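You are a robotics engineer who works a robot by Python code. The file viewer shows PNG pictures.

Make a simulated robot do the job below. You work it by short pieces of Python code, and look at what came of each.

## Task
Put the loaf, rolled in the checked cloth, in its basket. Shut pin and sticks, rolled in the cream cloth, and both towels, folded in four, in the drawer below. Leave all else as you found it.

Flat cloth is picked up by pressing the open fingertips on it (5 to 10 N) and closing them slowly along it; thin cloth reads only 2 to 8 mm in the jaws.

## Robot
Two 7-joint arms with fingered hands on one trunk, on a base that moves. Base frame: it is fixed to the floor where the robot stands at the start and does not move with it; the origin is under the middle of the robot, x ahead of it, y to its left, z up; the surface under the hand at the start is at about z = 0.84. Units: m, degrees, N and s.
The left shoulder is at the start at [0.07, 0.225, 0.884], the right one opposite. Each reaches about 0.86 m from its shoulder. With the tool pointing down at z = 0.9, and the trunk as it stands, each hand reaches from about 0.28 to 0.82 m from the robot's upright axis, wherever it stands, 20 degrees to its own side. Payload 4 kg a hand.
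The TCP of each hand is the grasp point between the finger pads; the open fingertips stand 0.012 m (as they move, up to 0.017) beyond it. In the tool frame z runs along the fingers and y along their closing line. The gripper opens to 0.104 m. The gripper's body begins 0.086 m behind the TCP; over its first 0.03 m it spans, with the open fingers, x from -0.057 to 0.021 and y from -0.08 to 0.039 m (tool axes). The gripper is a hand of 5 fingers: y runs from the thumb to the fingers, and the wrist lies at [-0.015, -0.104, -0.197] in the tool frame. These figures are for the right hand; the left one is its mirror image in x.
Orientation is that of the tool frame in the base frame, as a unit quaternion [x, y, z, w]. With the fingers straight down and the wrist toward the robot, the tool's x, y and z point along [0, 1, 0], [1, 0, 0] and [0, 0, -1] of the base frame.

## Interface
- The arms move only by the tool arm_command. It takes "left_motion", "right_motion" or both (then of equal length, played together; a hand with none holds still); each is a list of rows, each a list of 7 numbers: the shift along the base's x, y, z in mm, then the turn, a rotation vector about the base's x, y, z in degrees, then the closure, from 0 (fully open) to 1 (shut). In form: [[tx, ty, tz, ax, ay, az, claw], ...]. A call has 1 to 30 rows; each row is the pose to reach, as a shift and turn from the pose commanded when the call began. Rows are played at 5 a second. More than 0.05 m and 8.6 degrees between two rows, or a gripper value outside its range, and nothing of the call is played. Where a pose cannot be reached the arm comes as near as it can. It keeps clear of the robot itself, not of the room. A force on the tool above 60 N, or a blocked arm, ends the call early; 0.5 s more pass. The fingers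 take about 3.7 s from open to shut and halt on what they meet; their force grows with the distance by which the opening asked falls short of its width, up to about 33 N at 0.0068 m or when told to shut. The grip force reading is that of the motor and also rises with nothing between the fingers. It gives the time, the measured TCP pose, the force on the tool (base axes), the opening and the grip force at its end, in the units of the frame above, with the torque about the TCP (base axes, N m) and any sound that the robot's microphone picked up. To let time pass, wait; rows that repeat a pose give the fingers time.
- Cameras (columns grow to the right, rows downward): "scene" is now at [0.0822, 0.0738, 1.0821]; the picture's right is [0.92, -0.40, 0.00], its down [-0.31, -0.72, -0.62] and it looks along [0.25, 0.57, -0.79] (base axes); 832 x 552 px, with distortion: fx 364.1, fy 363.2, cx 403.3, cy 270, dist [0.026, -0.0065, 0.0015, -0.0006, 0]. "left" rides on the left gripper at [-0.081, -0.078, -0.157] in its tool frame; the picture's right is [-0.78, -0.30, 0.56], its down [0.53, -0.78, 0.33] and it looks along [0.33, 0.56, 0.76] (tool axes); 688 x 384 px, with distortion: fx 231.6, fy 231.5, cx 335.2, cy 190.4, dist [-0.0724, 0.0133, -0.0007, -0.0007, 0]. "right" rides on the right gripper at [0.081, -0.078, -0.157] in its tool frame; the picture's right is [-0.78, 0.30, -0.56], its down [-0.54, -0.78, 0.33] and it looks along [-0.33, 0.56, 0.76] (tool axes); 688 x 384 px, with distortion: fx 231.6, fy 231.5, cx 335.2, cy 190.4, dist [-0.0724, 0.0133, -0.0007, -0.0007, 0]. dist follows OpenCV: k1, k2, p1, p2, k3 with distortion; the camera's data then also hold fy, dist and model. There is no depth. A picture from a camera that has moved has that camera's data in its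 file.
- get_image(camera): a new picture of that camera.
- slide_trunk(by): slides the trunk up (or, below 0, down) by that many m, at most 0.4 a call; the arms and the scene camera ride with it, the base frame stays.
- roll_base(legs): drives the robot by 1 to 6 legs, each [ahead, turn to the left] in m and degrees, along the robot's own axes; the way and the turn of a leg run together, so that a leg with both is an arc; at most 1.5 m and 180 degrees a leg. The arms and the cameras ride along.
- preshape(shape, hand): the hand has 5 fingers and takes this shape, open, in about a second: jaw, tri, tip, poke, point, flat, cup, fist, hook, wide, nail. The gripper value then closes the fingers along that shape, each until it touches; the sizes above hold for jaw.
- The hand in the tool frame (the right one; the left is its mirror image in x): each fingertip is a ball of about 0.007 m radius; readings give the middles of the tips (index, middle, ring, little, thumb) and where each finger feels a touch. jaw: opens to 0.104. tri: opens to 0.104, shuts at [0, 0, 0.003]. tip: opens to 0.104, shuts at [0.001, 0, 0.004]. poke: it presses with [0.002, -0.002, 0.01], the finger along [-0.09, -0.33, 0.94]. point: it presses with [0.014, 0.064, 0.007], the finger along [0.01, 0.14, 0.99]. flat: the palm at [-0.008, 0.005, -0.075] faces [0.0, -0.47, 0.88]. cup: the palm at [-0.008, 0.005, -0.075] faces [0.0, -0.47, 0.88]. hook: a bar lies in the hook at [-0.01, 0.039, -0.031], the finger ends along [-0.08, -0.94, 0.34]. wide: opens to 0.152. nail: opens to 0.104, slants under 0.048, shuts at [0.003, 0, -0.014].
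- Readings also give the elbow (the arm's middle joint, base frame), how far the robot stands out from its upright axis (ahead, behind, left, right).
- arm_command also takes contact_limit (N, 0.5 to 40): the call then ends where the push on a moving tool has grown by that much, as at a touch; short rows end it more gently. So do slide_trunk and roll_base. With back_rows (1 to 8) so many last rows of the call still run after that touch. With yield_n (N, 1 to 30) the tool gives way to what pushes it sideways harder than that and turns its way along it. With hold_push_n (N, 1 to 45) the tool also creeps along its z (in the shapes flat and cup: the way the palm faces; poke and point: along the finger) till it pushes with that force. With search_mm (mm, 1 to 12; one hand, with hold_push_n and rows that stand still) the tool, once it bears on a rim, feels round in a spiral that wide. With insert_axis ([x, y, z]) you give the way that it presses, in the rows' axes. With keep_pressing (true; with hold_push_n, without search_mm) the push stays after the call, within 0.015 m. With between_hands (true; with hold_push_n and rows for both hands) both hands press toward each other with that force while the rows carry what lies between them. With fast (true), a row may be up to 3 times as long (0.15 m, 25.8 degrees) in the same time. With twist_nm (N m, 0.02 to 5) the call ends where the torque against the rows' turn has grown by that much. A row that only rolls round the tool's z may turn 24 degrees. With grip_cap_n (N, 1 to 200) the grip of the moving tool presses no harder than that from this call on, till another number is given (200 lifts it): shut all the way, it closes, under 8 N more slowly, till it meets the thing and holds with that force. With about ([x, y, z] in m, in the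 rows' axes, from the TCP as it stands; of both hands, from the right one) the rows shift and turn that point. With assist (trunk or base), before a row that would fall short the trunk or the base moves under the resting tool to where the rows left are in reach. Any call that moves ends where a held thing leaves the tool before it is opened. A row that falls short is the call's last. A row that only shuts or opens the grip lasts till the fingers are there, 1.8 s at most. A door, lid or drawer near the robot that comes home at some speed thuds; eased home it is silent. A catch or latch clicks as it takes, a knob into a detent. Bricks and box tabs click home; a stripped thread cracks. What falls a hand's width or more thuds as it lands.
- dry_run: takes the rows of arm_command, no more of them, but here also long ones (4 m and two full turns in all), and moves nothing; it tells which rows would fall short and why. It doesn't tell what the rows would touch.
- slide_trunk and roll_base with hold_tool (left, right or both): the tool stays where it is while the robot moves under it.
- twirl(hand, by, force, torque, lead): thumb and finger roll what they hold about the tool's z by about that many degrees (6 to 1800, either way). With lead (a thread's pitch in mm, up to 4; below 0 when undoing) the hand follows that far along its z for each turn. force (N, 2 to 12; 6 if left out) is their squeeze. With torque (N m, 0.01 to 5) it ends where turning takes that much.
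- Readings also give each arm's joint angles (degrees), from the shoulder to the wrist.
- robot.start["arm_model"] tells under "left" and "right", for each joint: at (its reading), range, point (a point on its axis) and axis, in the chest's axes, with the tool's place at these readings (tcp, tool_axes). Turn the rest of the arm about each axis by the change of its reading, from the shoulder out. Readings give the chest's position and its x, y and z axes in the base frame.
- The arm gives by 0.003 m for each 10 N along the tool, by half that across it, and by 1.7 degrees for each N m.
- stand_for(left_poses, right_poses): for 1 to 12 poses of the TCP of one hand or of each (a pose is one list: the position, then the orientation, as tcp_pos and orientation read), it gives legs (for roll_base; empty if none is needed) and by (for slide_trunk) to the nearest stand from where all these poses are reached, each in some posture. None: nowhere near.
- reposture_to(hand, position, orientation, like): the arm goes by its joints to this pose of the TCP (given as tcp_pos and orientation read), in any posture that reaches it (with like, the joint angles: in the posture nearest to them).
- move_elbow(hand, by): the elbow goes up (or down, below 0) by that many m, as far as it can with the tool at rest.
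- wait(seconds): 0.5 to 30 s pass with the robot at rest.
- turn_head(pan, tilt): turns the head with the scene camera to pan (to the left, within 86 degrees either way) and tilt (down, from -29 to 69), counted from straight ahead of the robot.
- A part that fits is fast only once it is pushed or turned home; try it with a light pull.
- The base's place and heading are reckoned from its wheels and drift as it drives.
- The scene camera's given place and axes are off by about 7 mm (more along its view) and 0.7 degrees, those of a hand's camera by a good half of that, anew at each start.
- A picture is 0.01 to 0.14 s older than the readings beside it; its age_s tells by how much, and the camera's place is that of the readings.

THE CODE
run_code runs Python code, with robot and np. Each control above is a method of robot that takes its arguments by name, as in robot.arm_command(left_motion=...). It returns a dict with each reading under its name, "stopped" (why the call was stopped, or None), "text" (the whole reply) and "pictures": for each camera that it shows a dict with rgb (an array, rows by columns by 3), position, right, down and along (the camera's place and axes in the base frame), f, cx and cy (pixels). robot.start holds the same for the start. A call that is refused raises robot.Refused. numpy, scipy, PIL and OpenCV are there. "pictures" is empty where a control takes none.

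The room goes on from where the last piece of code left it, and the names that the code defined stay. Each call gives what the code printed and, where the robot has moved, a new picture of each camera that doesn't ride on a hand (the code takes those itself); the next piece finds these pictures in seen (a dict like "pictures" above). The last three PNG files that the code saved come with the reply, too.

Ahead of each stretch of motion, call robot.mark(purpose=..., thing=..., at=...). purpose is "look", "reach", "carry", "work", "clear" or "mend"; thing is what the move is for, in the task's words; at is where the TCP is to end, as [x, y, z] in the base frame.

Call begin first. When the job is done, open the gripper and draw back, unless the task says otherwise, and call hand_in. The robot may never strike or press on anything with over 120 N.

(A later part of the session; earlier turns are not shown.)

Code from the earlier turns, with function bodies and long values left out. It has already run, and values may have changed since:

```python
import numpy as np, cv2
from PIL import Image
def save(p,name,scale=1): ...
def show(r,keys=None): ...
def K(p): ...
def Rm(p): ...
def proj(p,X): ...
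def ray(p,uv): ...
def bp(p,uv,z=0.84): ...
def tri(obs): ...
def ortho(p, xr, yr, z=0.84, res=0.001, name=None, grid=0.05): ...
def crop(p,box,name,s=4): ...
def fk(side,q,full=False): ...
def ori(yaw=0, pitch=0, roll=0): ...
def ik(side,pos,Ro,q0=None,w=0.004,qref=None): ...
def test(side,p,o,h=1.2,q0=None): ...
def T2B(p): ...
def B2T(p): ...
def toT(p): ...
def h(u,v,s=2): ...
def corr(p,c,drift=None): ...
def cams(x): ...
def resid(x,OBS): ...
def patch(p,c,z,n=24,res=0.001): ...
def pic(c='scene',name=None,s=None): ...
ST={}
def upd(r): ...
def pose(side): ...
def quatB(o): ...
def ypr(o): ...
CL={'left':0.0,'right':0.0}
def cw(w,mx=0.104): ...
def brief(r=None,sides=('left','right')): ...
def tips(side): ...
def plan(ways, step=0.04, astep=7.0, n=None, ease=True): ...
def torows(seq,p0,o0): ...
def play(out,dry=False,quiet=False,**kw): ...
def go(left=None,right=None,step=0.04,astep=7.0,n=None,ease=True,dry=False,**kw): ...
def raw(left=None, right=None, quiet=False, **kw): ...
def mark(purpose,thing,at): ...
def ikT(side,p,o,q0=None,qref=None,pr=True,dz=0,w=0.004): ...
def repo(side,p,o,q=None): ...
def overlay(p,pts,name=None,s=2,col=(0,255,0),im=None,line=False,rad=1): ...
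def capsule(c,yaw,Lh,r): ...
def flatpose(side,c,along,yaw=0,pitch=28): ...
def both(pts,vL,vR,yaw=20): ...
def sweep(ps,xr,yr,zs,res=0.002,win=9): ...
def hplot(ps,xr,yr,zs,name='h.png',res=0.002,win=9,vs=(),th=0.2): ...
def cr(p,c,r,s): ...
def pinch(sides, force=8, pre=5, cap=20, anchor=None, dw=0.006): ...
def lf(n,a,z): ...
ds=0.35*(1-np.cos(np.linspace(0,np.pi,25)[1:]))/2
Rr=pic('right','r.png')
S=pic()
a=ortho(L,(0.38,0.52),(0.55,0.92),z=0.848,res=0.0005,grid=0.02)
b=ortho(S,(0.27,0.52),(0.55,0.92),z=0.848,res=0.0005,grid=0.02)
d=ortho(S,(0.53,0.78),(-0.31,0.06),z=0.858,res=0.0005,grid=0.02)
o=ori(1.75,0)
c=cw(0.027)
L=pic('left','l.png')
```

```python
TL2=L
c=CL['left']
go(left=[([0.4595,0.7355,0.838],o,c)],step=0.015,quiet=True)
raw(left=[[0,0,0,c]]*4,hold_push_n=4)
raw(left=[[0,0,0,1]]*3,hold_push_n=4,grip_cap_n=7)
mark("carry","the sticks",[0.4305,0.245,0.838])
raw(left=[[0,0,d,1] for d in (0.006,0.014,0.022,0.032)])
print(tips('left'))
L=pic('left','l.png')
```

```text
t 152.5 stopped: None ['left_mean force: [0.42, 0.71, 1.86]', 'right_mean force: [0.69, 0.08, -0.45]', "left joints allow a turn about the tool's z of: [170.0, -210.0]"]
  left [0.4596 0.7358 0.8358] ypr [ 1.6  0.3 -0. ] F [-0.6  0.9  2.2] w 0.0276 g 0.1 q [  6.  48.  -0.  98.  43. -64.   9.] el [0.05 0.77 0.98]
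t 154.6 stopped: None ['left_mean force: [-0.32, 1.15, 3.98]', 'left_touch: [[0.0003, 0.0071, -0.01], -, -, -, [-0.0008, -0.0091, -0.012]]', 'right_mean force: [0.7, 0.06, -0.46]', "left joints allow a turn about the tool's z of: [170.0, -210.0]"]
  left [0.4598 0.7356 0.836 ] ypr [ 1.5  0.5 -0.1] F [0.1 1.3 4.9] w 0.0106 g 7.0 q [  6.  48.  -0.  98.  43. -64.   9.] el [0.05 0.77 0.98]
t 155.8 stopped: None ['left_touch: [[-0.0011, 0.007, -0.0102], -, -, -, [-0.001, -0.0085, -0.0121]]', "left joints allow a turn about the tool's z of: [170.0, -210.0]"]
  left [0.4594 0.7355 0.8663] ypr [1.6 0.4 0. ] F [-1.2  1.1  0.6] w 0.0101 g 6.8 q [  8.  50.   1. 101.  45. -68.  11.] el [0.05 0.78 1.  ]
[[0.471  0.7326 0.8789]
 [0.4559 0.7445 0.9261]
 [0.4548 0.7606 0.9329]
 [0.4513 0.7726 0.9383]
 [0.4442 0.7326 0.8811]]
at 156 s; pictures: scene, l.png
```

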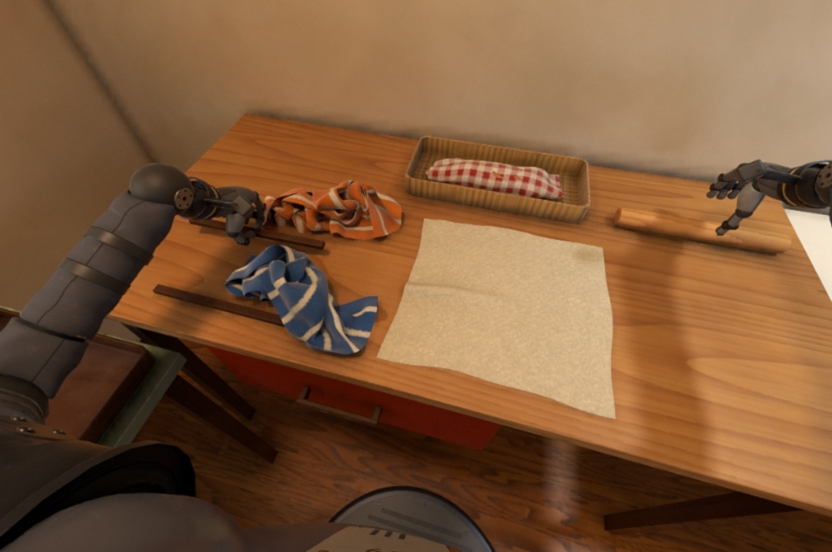

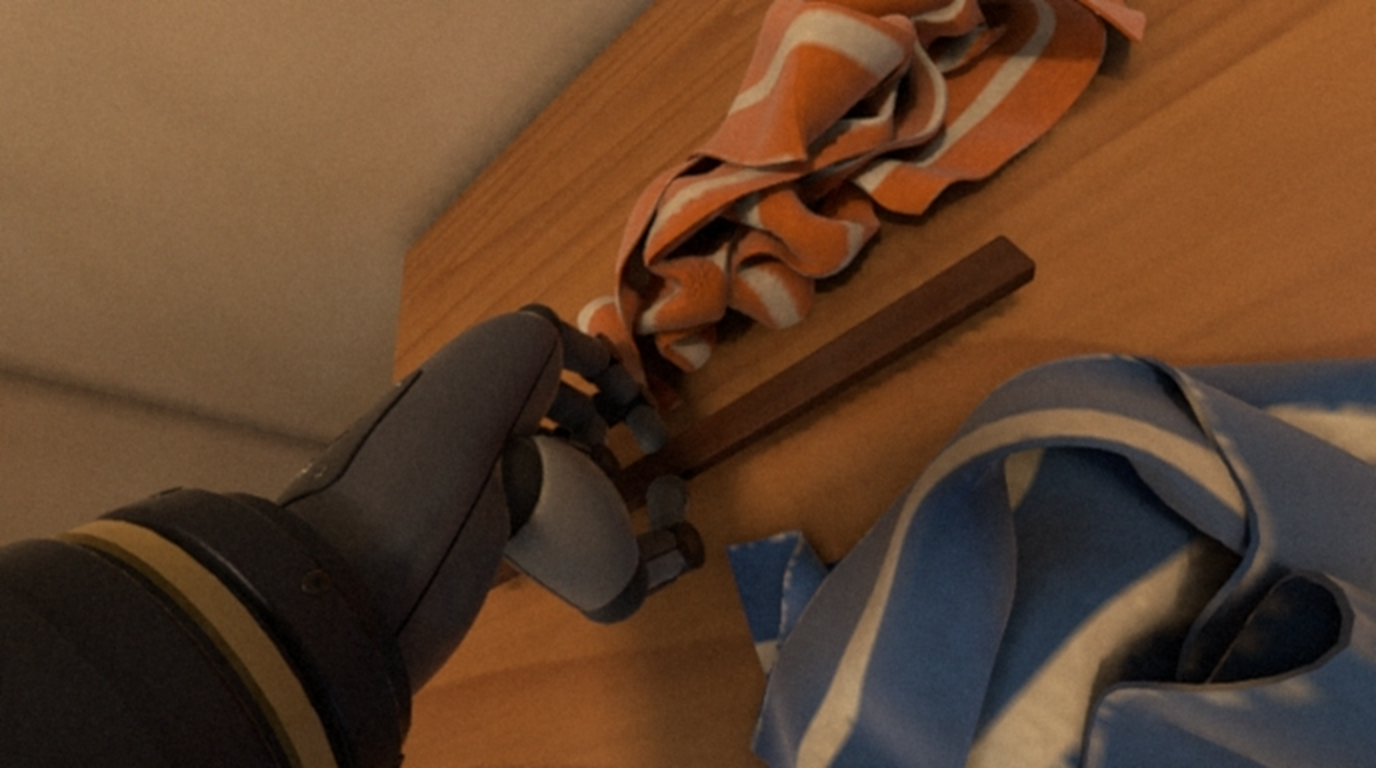

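```python
W=[([0.465,0.72,0.905],ori(1,0)),([0.465,0.56,0.925],ori(0,0)),([0.44,0.30,0.90],ori(0,0)),([0.4315,0.247,0.862],ori(0,0)),([0.4315,0.246,0.8395],ori(0,0))]
r=go(left=W,step=0.035)
L=pic('left','l.png');S=pic()
a=ortho(L,(0.36,0.50),(0.05,0.44),z=0.852,res=0.0005,grid=0.02);b=ortho(S,(0.36,0.50),(0.05,0.44),z=0.852,res=0.0005,grid=0.02)
Image.fromarray(np.vstack([a,b])).save('o1.png')
```

```text
t 160.1 stopped: None ['left_touch: [[-0.0013, 0.0059, -0.0094], -, -, -, [-0.0012, -0.0082, -0.0114]]', "left joints allow a turn about the tool's z of: [180.0, -40.0]"]
  left [0.4314 0.2459 0.839 ] ypr [ 0.2 -0.2  0. ] F [0.3 2.1 1.7] w 0.0101 g 7.1 q [ 36.   4. -59.  97.   1. -94.  60.] el [0.2  0.53 0.94]
at 160 s; pictures: scene, l.png, o1.png
```

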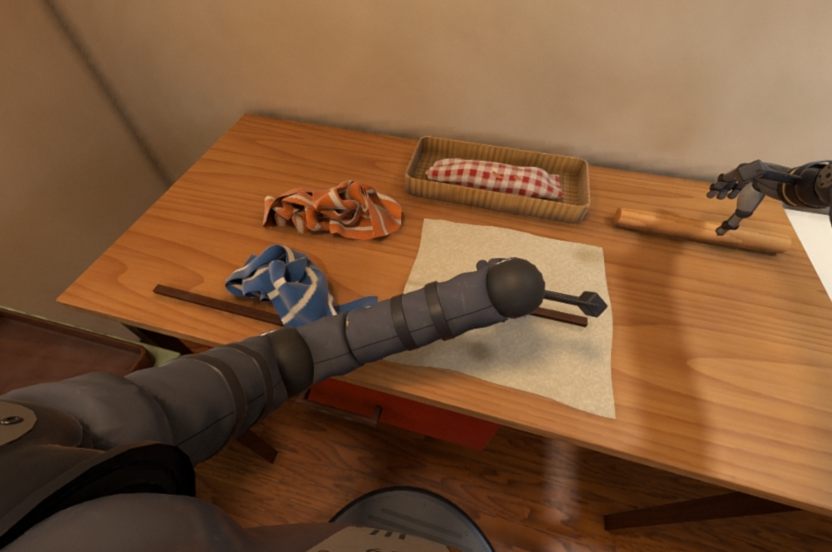

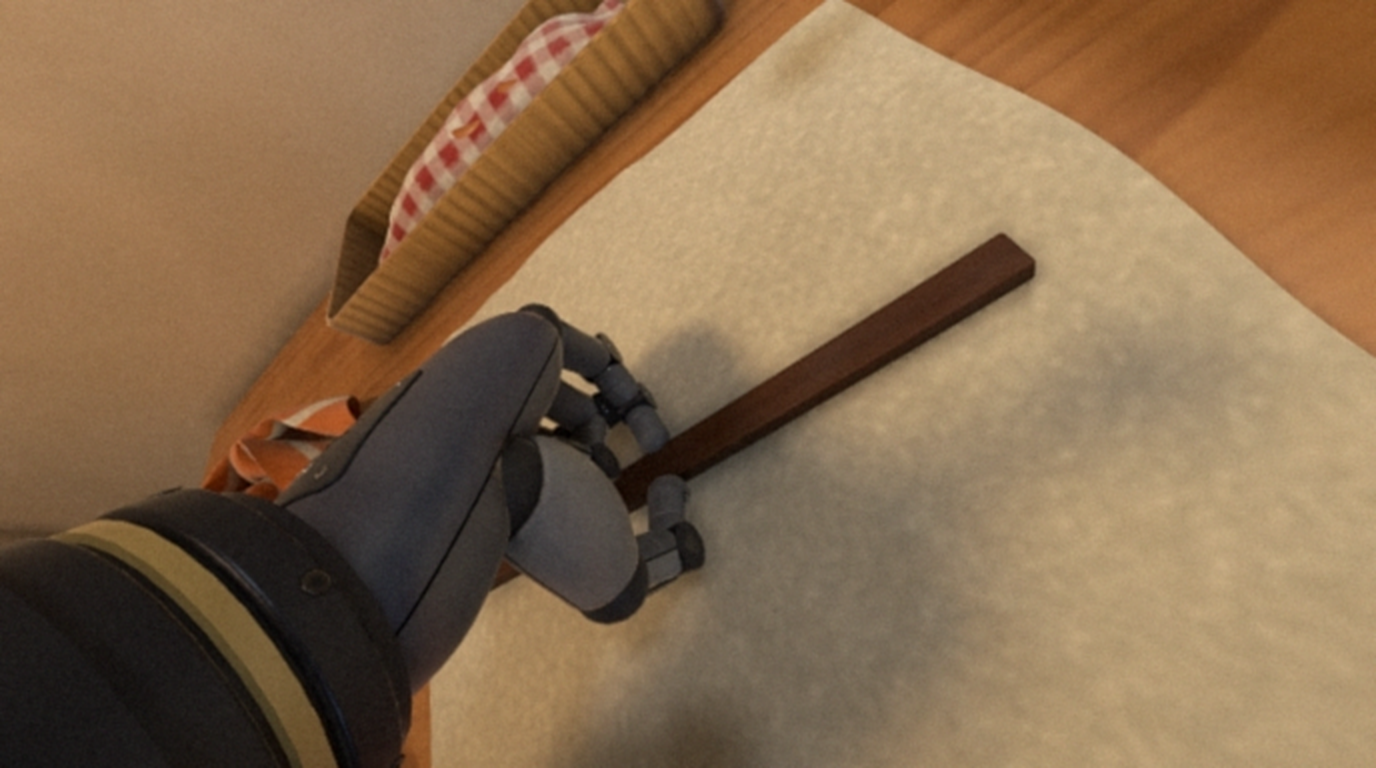

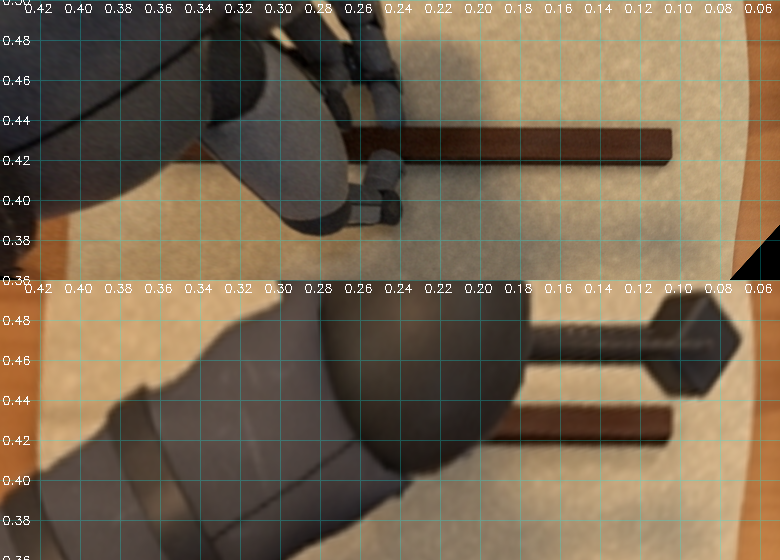

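```python
mark("clear","the sticks",[0.43,0.25,0.88])
c=cw(0.02)
raw(left=[[0,0,0,c]],quiet=True)
mark("reach","the sticks",[0.3055,0.727,0.836])
o=ori(-1.3,0);c=cw(0.026)
r=go(left=[([0.4315,0.247,0.865],ori(0,0),c),([0.41,0.36,0.915],ori(0,0)),([0.33,0.66,0.93],o),([0.305,0.732,0.895],o)],step=0.04)
L=pic('left','l.png');S=pic();TL3=L
a=ortho(L,(0.24,0.42),(0.52,0.90),z=0.85,res=0.0005,grid=0.02);b=ortho(S,(0.24,0.42),(0.52,0.90),z=0.85,res=0.0005,grid=0.02)
Image.fromarray(np.vstack([a,b])).save('o1.png')
```

```text
t 165.4 stopped: None ["left joints allow a turn about the tool's z of: [320.0, -130.0]"]
  left [0.3048 0.7326 0.8946] ypr [-1.4 -0.  -0.2] F [-1.3  0.8  1.7] w 0.0257 g 0.1 q [ 10. 112. -51. 127.  28. -20.  76.] el [-0.    0.84  1.31]
at 165 s; pictures: scene, l.png, o1.png
```

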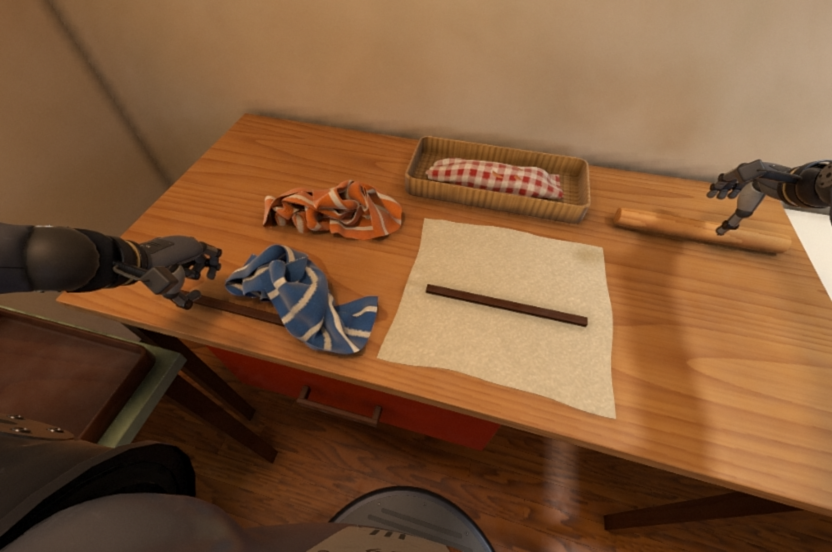

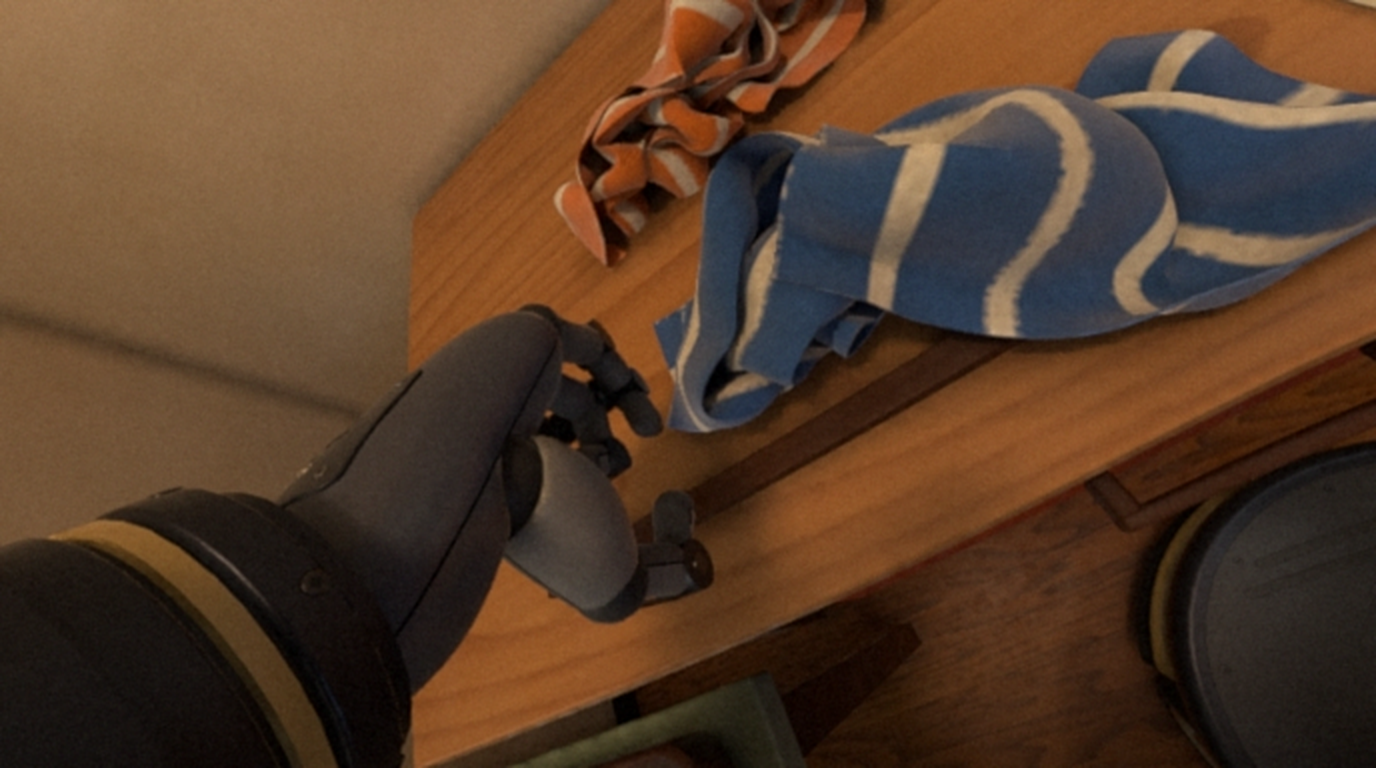

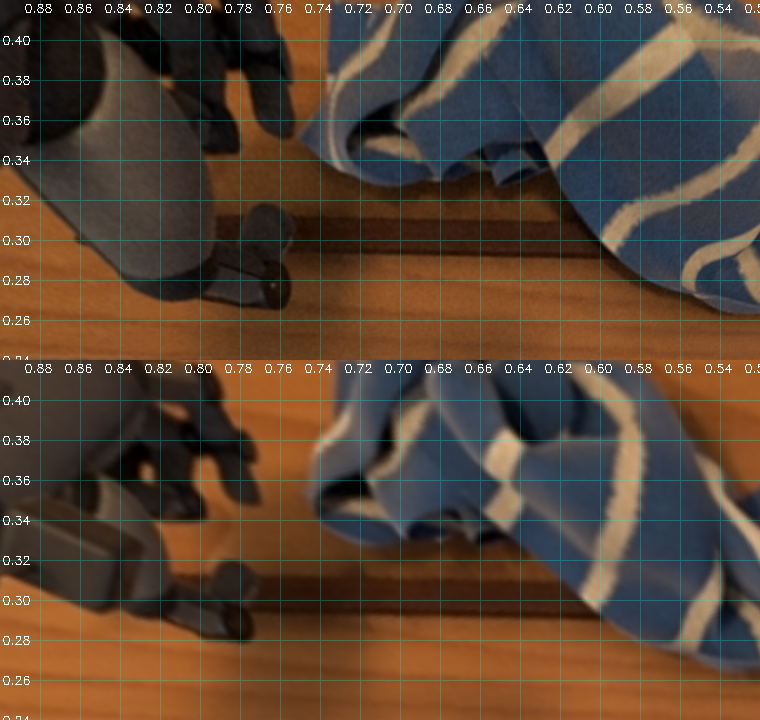

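```python
c=CL['left']
go(left=[([0.3035,0.731,0.86],o,c),([0.3035,0.730,0.8375],o,c)],step=0.018,quiet=True)
raw(left=[[0,0,0,c]]*4,hold_push_n=4,quiet=True)
raw(left=[[0,0,0,1]]*3,hold_push_n=4,grip_cap_n=8)
mark("carry","the sticks",[0.3935,0.251,0.839])
r=go(left=[([0.3035,0.733,0.840],o),([0.3035,0.765,0.842],o),([0.3035,0.78,0.87],o)],step=0.012)
L=pic('left','l.png')
```

```text
t 169.6 stopped: None ['left_mean force: [0.4, 1.03, 3.83]', 'left_touch: [[-0.0021, 0.0063, -0.0098], -, -, -, [-0.0019, -0.0086, -0.0102]]', 'right_mean force: [0.55, -1.23, -0.35]', "left joints allow a turn about the tool's z of: [310.0, -130.0]"]
  left [0.3038 0.7297 0.8366] ypr [-1.4  0.   0.2] F [0.8 1.2 5. ] w 0.0103 g 8.0 q [ 12. 101. -58. 123.  18. -23.  79.] el [0.01 0.85 1.25]
t 171.5 stopped: None ['left_touch: [[-0.0011, 0.0064, -0.0099], -, -, -, [-0.0017, -0.0091, -0.0115]]', "left joints allow a turn about the tool's z of: [310.0, -140.0]"]
  left [0.3032 0.7801 0.869 ] ypr [-1.4 -0.1  0.1] F [-1.   0.4  0. ] w 0.0101 g 8.0 q [  9. 110. -55. 118.  24. -11.  77.] el [0.   0.84 1.3 ]
at 172 s; pictures: scene, l.png
```

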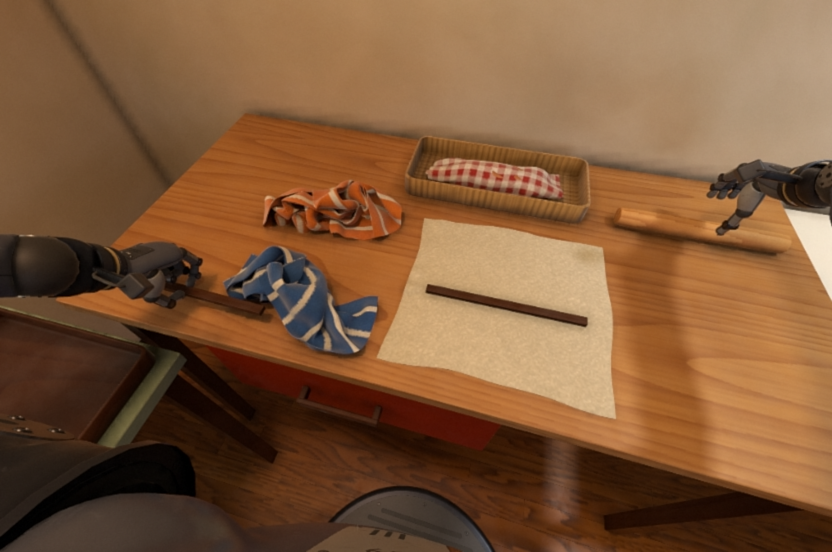

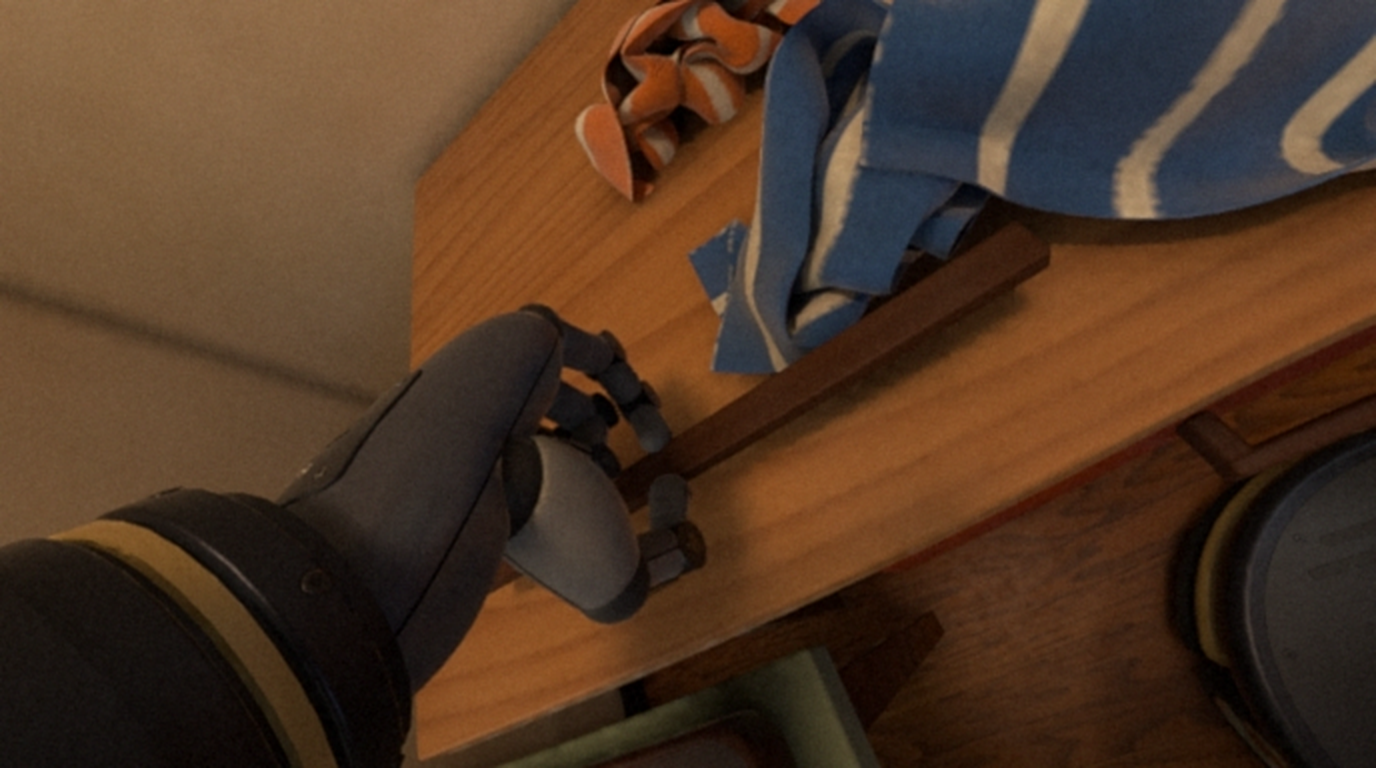

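```python
W=[([0.32,0.77,0.915],ori(-1,0)),([0.37,0.58,0.935],ori(0,0)),([0.39,0.31,0.90],ori(0,0)),([0.3935,0.252,0.865],ori(0,0)),([0.3935,0.251,0.840],ori(0,0))]
d=go(left=W,dry=True)
if 'every row is in reach' in d['text']:
    r=go(left=W,step=0.033)
    L=pic('left','l.png');S=pic()
    a=ortho(L,(0.36,0.50),(0.05,0.44),z=0.852,res=0.0005,grid=0.02);b=ortho(S,(0.36,0.50),(0.05,0.44),z=0.852,res=0.0005,grid=0.02)
    Image.fromarray(np.vstack([a,b])).save('o1.png')
```

```text
19 rows; every row is in reach
left fingertips at the last pose, as now bent (base frame): [[0.345, 0.326, 0.853], [0.328, 0.334, 0.898], [0.323, 0.351, 0.906], [0.32, 0.362, 0.911], [0.319, 0.321, 0.855]]
t 177.9 stopped: None ['left_touch: [[-0.0015, 0.007, -0.0099], -, -, -, [-0.0017, -0.0089, -0.0114]]', "left joints allow a turn about the tool's z of: [240.0, -90.0]"]
  left [0.3937 0.2502 0.8417] ypr [ 0.   0.2 -0. ] F [-0.   3.7  4.3] w 0.0101 g 8.2 q [ 55.  12. -85. 105.  19. -94.  86.] el [0.27 0.57 1.02]
at 178 s; pictures: scene, l.png, o1.png
```

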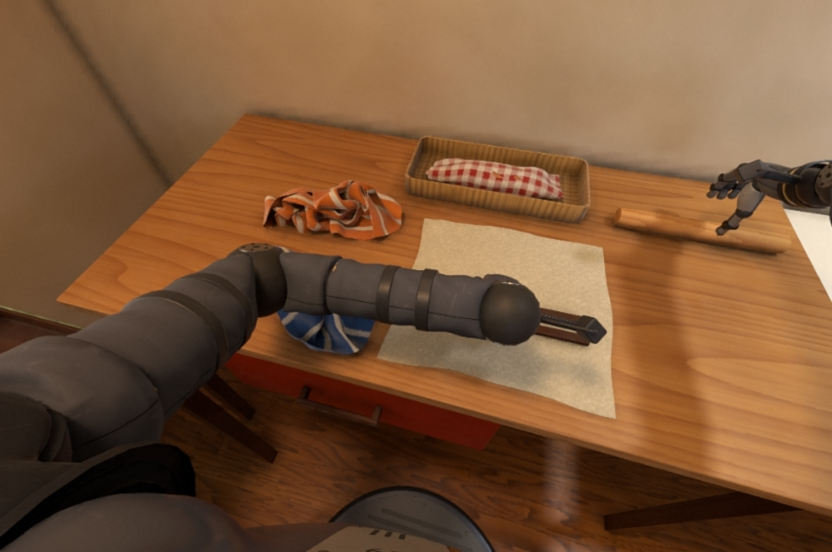

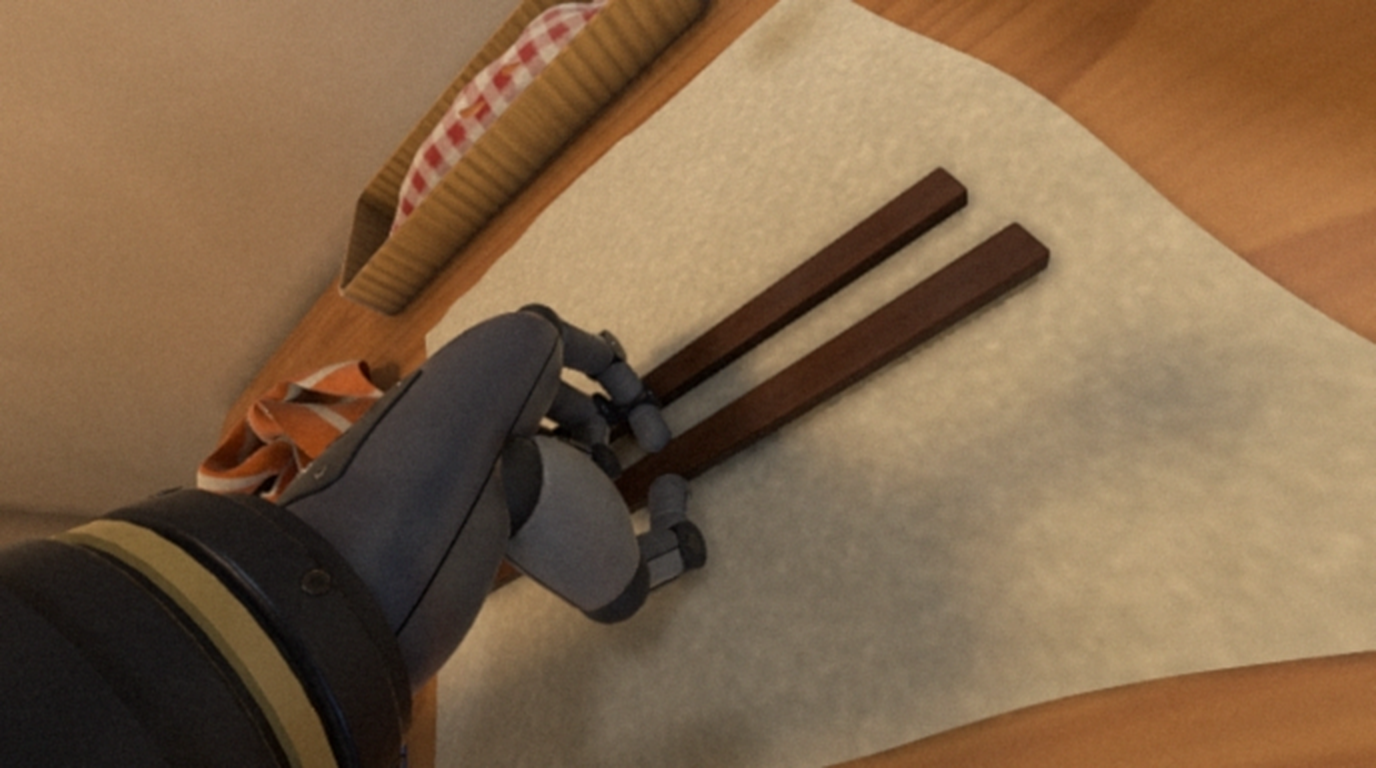

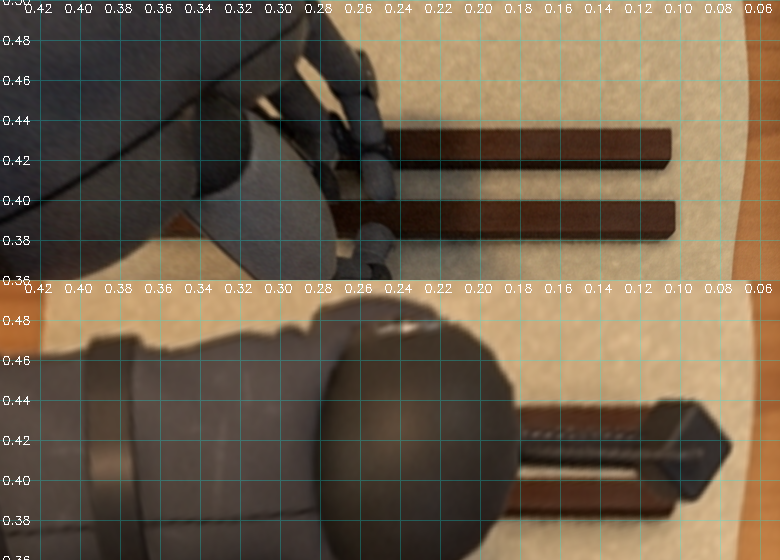

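```python
mark("clear","the sticks",[0.33,0.42,0.92])
c=cw(0.019)
raw(left=[[0,0,-0.0015,1],[-0.001,0,-0.0015,c]],quiet=True)
mark("reach","the pin",[0.699,-0.112,0.859])
oP=ori(0,10);cp=cw(0.056)
r=go(left=[([0.393,0.251,0.868],ori(0,0),c),([0.36,0.33,0.915],ori(-35,0),cw(0.04)),([0.32,0.43,0.93],ori(-75,0),cw(0.06))],
     right=[([0.694,-0.112,0.905],oP,cw(0.06)),([0.699,-0.112,0.88],oP,cp),([0.699,-0.112,0.859],oP,cp)],step=0.03)
r=upd(robot.preshape(shape='jaw',hand='left'));CL['left']=0.0
r=raw(right=[[0,0,0,cw(0.04)],[0,0,0,cw(0.022)],[0,0,0,cw(0.022)]],grip_cap_n=22)
Rr=pic('right','r.png')
```

```text
t 182.3 stopped: None ["left joints allow a turn about the tool's z of: [190.0, -140.0]", "right joints allow a turn about the tool's z of: [60.0, 0.0]"]
  left [0.3199 0.4306 0.9281] ypr [-74.7  -0.1   0.1] F [-1.4  1.2  0.2] w 0.06 g 0.0 q [ 68.  63. -81. 128.  82. -51. -11.] el [0.16 0.81 1.14]
  right [ 0.6996 -0.1121  0.8587] ypr [ 0.1 10.  -0.3] F [0.9 0.3 0.5] w 0.0564 g 0.1 q [ 59.  28. -34.  34.  51. -40. -12.] el [ 0.26 -0.07  1.07]
t 184.9 stopped: None ['left_mean force: [-1.52, 0.38, 0.49]', 'right_mean force: [0.83, 0.86, 0.44]', 'right_touch: [[0.0049, 0.0193, 0.0035], [-0.0118, 0.0183, 0.0044], [-0.0273, 0.0176, 0.0003], -, [0.0012, -0.0192, 0.0032]]', "right joints allow a turn about the tool's z of: [60.0, 0.0]"]
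  right [ 0.6992 -0.1122  0.8584] ypr [ 0.1  9.8 -0.3] F [0.9 0.8 0.5] w 0.0314 g 22.3 q [ 59.  28. -34.  34.  51. -40. -12.] el [ 0.26 -0.07  1.07]
at 185 s; pictures: scene, r.png
```

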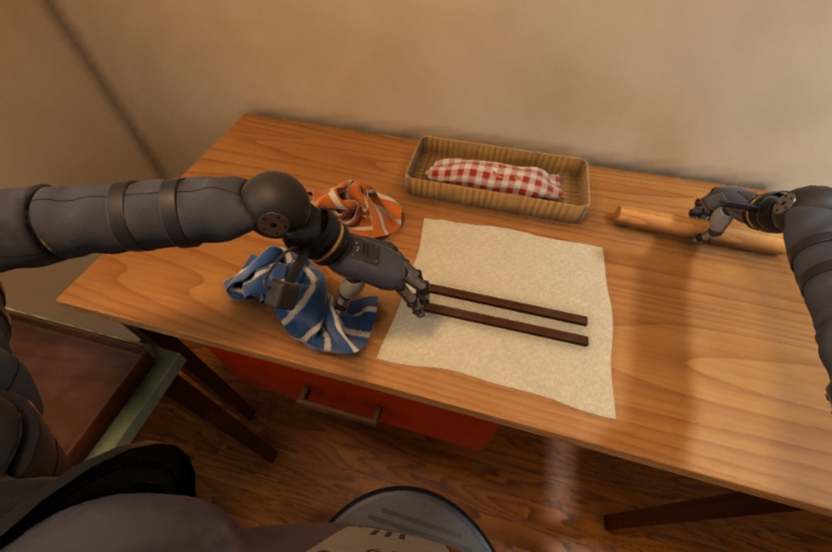

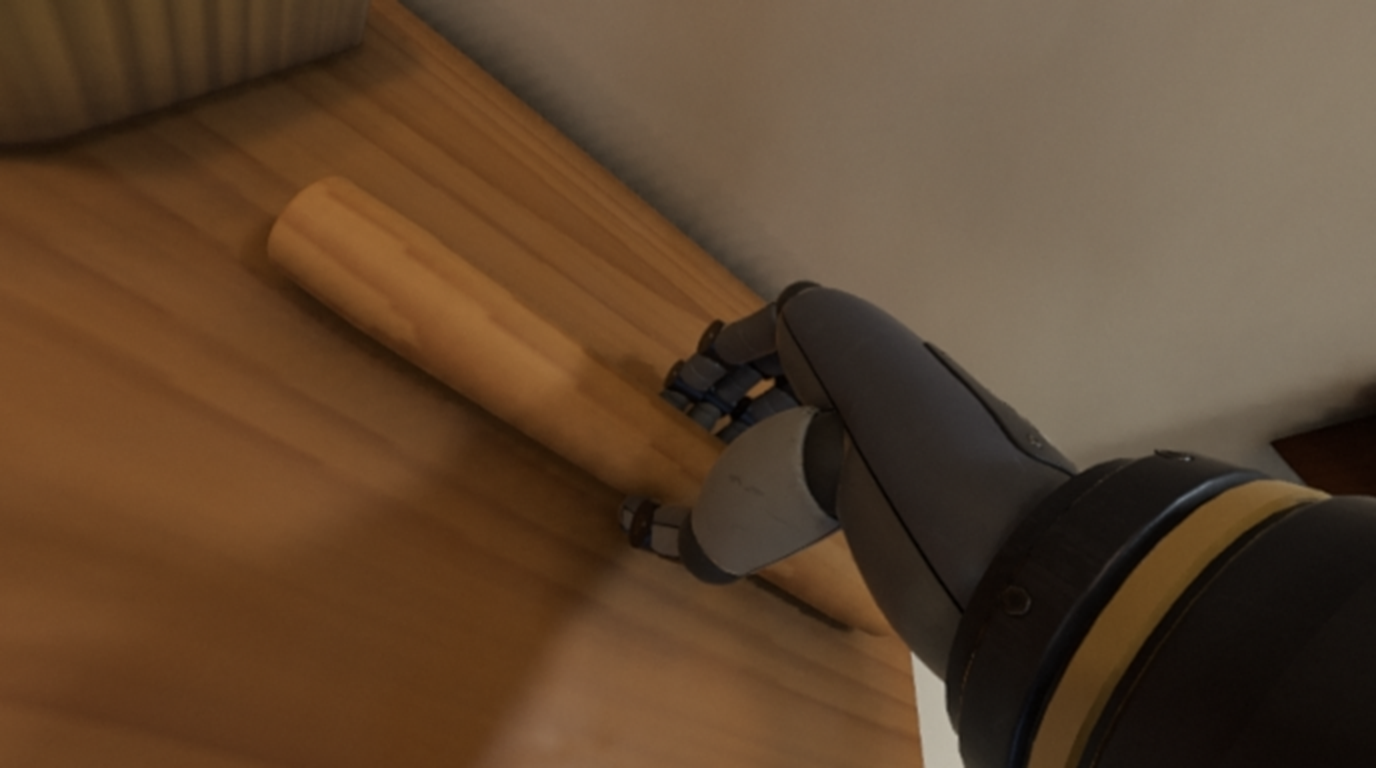

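```python
mark("carry","the pin",[0.410,0.247,0.867])
r=go(right=[([0.69,-0.112,0.878],ori(0,10)),([0.60,-0.06,0.888],ori(0,8)),([0.45,0.19,0.888],ori(0,5)),([0.4105,0.247,0.882],ori(0,4)),([0.4105,0.247,0.873],ori(0,4))],step=0.03)
Rr=pic('right','r.png');L=pic('left','l.png')
a=ortho(L,(0.34,0.48),(0.05,0.44),z=0.865,res=0.0005,grid=0.02);b=ortho(Rr,(0.34,0.48),(0.05,0.44),z=0.865,res=0.0005,grid=0.02)
Image.fromarray(np.vstack([a,b])).save('o1.png')
```

```text
t 189.7 stopped: None ['right_touch: [[0.0066, 0.0189, 0.0031], [-0.0096, 0.0173, 0.0023], [-0.0277, 0.0191, 0.0016], [-0.0426, 0.0146, -0.0095], [-0.0011, -0.0191, 0.0023]]', "right joints allow a turn about the tool's z of: [40.0, -240.0]"]
  right [0.4101 0.2465 0.873 ] ypr [-0.1  4.1  0.2] F [ 1.7 -0.4 -2.1] w 0.0307 g 22.2 q [ 32.  21. -54. 119.   4. -96.  57.] el [ 0.17 -0.03  0.94]
at 190 s; pictures: scene, r.png, l.png, o1.png
```

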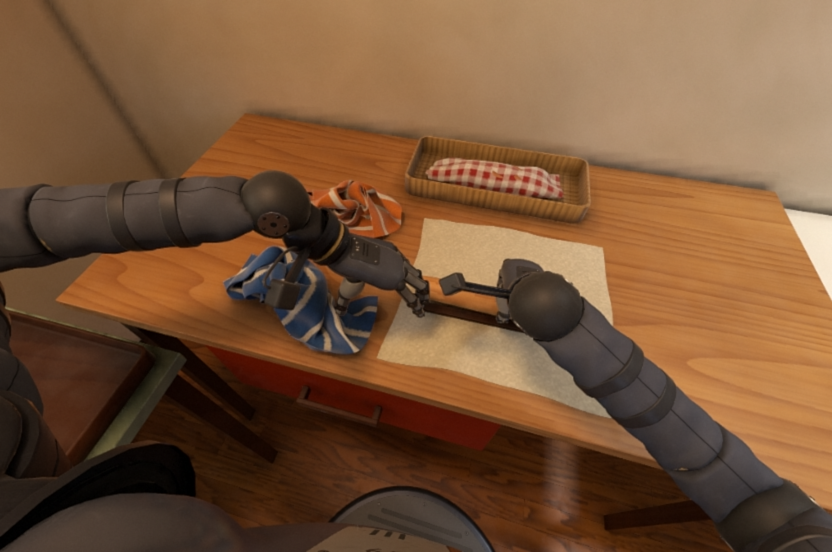

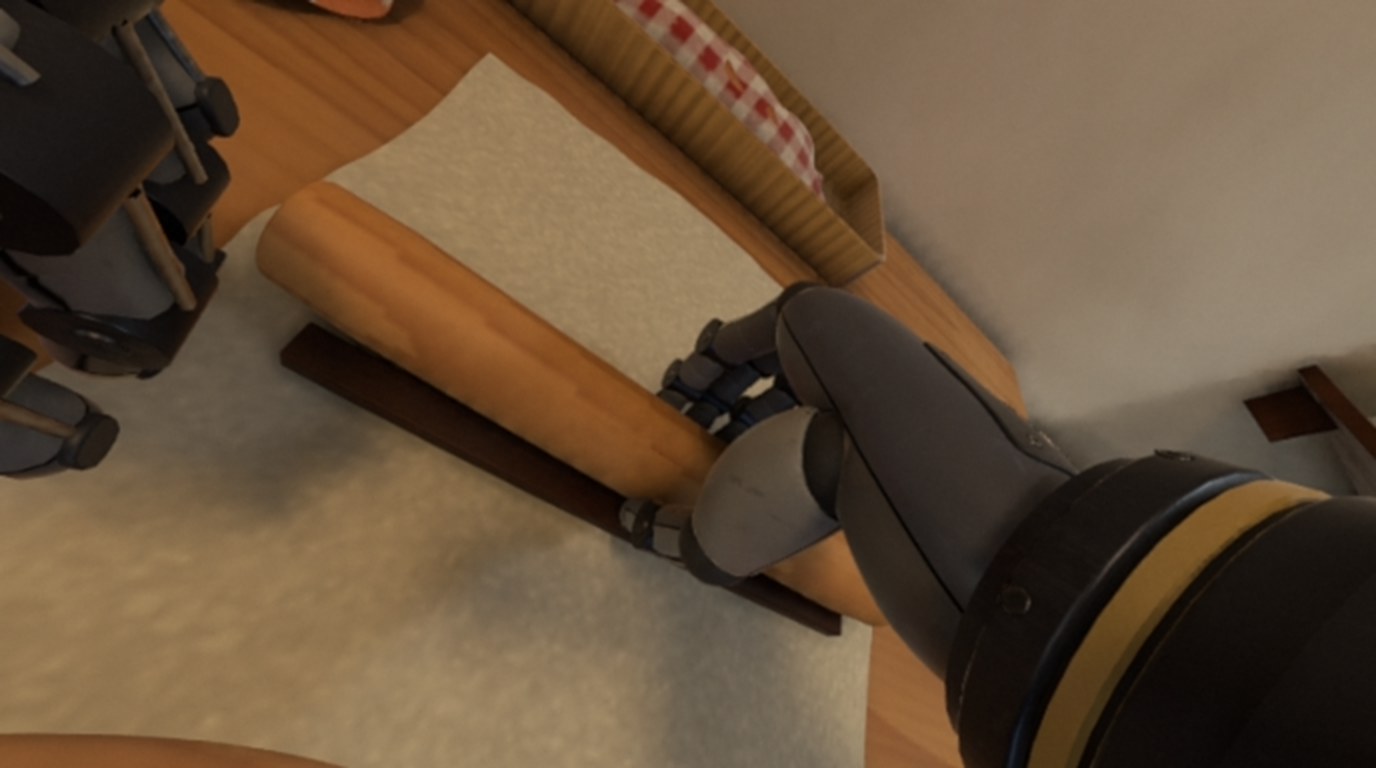

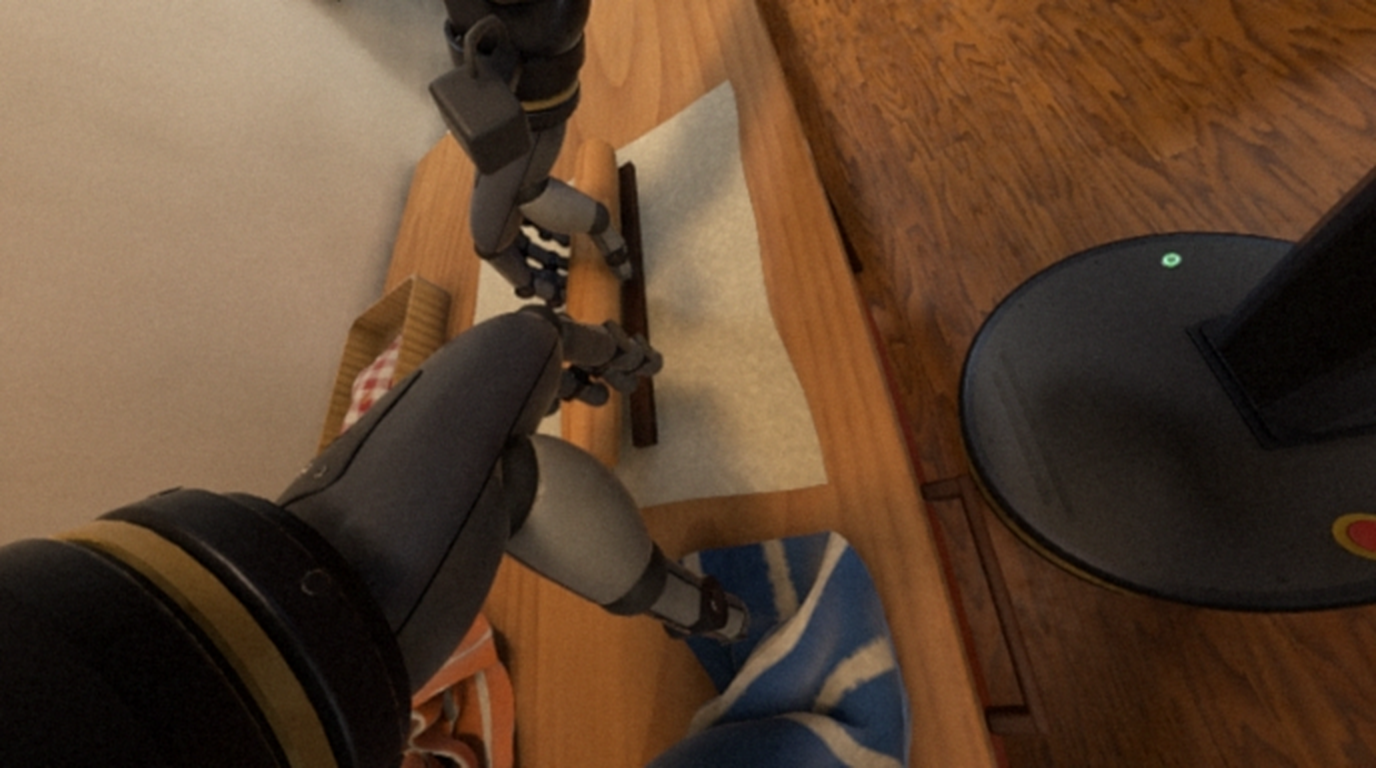

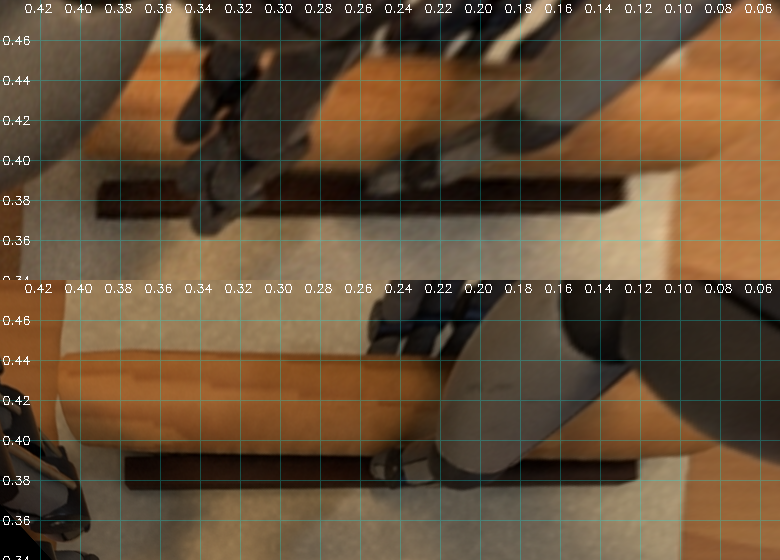

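```python
c=CL['right']
r=raw(right=[[0,0,-d,c] for d in (0.002,0.004,0.006,0.008)],contact_limit=5)
mark("clear","the pin",[0.40,0.22,0.92])
c=cw(0.05)
raw(right=[[0,0,0,cw(0.04)],[0,0,0.001,c]],quiet=True)
mark("reach","the cream cloth",[0.293,0.085,0.853])
oL=ori(-85,0);oR=ori(85,0);c=cw(0.05)
Rw=[([0.409,0.245,0.905],ori(2,3),c),([0.36,0.16,0.925],ori(40,0),c),([0.297,0.085,0.89],oR,c)]
Lw=[([0.315,0.428,0.925],ori(-77,0),cw(0.085)),([0.305,0.42,0.91],ori(-81,0),cw(0.065)),([0.297,0.412,0.89],oL,c)]
r=go(left=Lw,right=Rw,step=0.03)
L=pic('left','l.png');Rr=pic('right','r.png');S=pic()
ims=[ortho(p,(0.24,0.48),(0.02,0.48),z=0.842,res=0.0006,grid=0.02) for p in (L,Rr)]
Image.fromarray(np.hstack(ims)).save('o1.png');print(tips('left'),tips('right'))
```

```text
t 194.1 stopped: stopped in row 4 (right hand): the force on the tool changed by as much as was asked; the commanded pose now lies on the row's line, as far along as the tool got ['right_touch: [[0.0061, 0.0185, 0.0028], [-0.0118, 0.018, 0.003], [-0.028, 0.018, -0.0004], -, [0.0006, -0.0188, 0.0016]]', "right joints allow a turn about the tool's z of: [40.0, -240.0]", "stopped in row 4 (right hand): the force on the tool changed by as much as was asked; the commanded pose now lies on the row's line, as far along as the tool got"]
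  right [0.4109 0.2472 0.8679] ypr [-0.1  4.1  0.2] F [ 0.5 -0.2 -1.2] w 0.0305 g 22.1 q [ 31.  21. -54. 118.   4. -95.  57.] el [ 0.17 -0.03  0.94]
t 199.4 stopped: None ["left joints allow a turn about the tool's z of: [190.0, -100.0]", "right joints allow a turn about the tool's z of: [70.0, -170.0]"]
  left [0.2968 0.4119 0.8896] ypr [-84.9   0.1   0.1] F [-0.3  1.1  1. ] w 0.0494 g 0.0 q [ 64.  59. -84. 127.  82. -49. -22.] el [0.17 0.8  1.12]
  right [0.2976 0.085  0.8902] ypr [84.9  0.2 -0.4] F [-1.4 -0.4  0.4] w 0.0497 g 0.0 q [ 22.  65. -34. 123.  91. -67. -46.] el [ 0.06 -0.22  1.07]
[[0.2934 0.379  0.8852]
 [0.3102 0.3818 0.8856]
 [0.3273 0.3826 0.8901]
 [0.3429 0.3803 0.902 ]
 [0.2942 0.4441 0.8865]] [[0.2946 0.1174 0.8871]
 [0.3115 0.1161 0.8858]
 [0.328  0.1145 0.8905]
 [0.3429 0.115  0.9035]
 [0.2939 0.0518 0.8871]]
at 199 s; pictures: scene, l.png, r.png, o1.png
```

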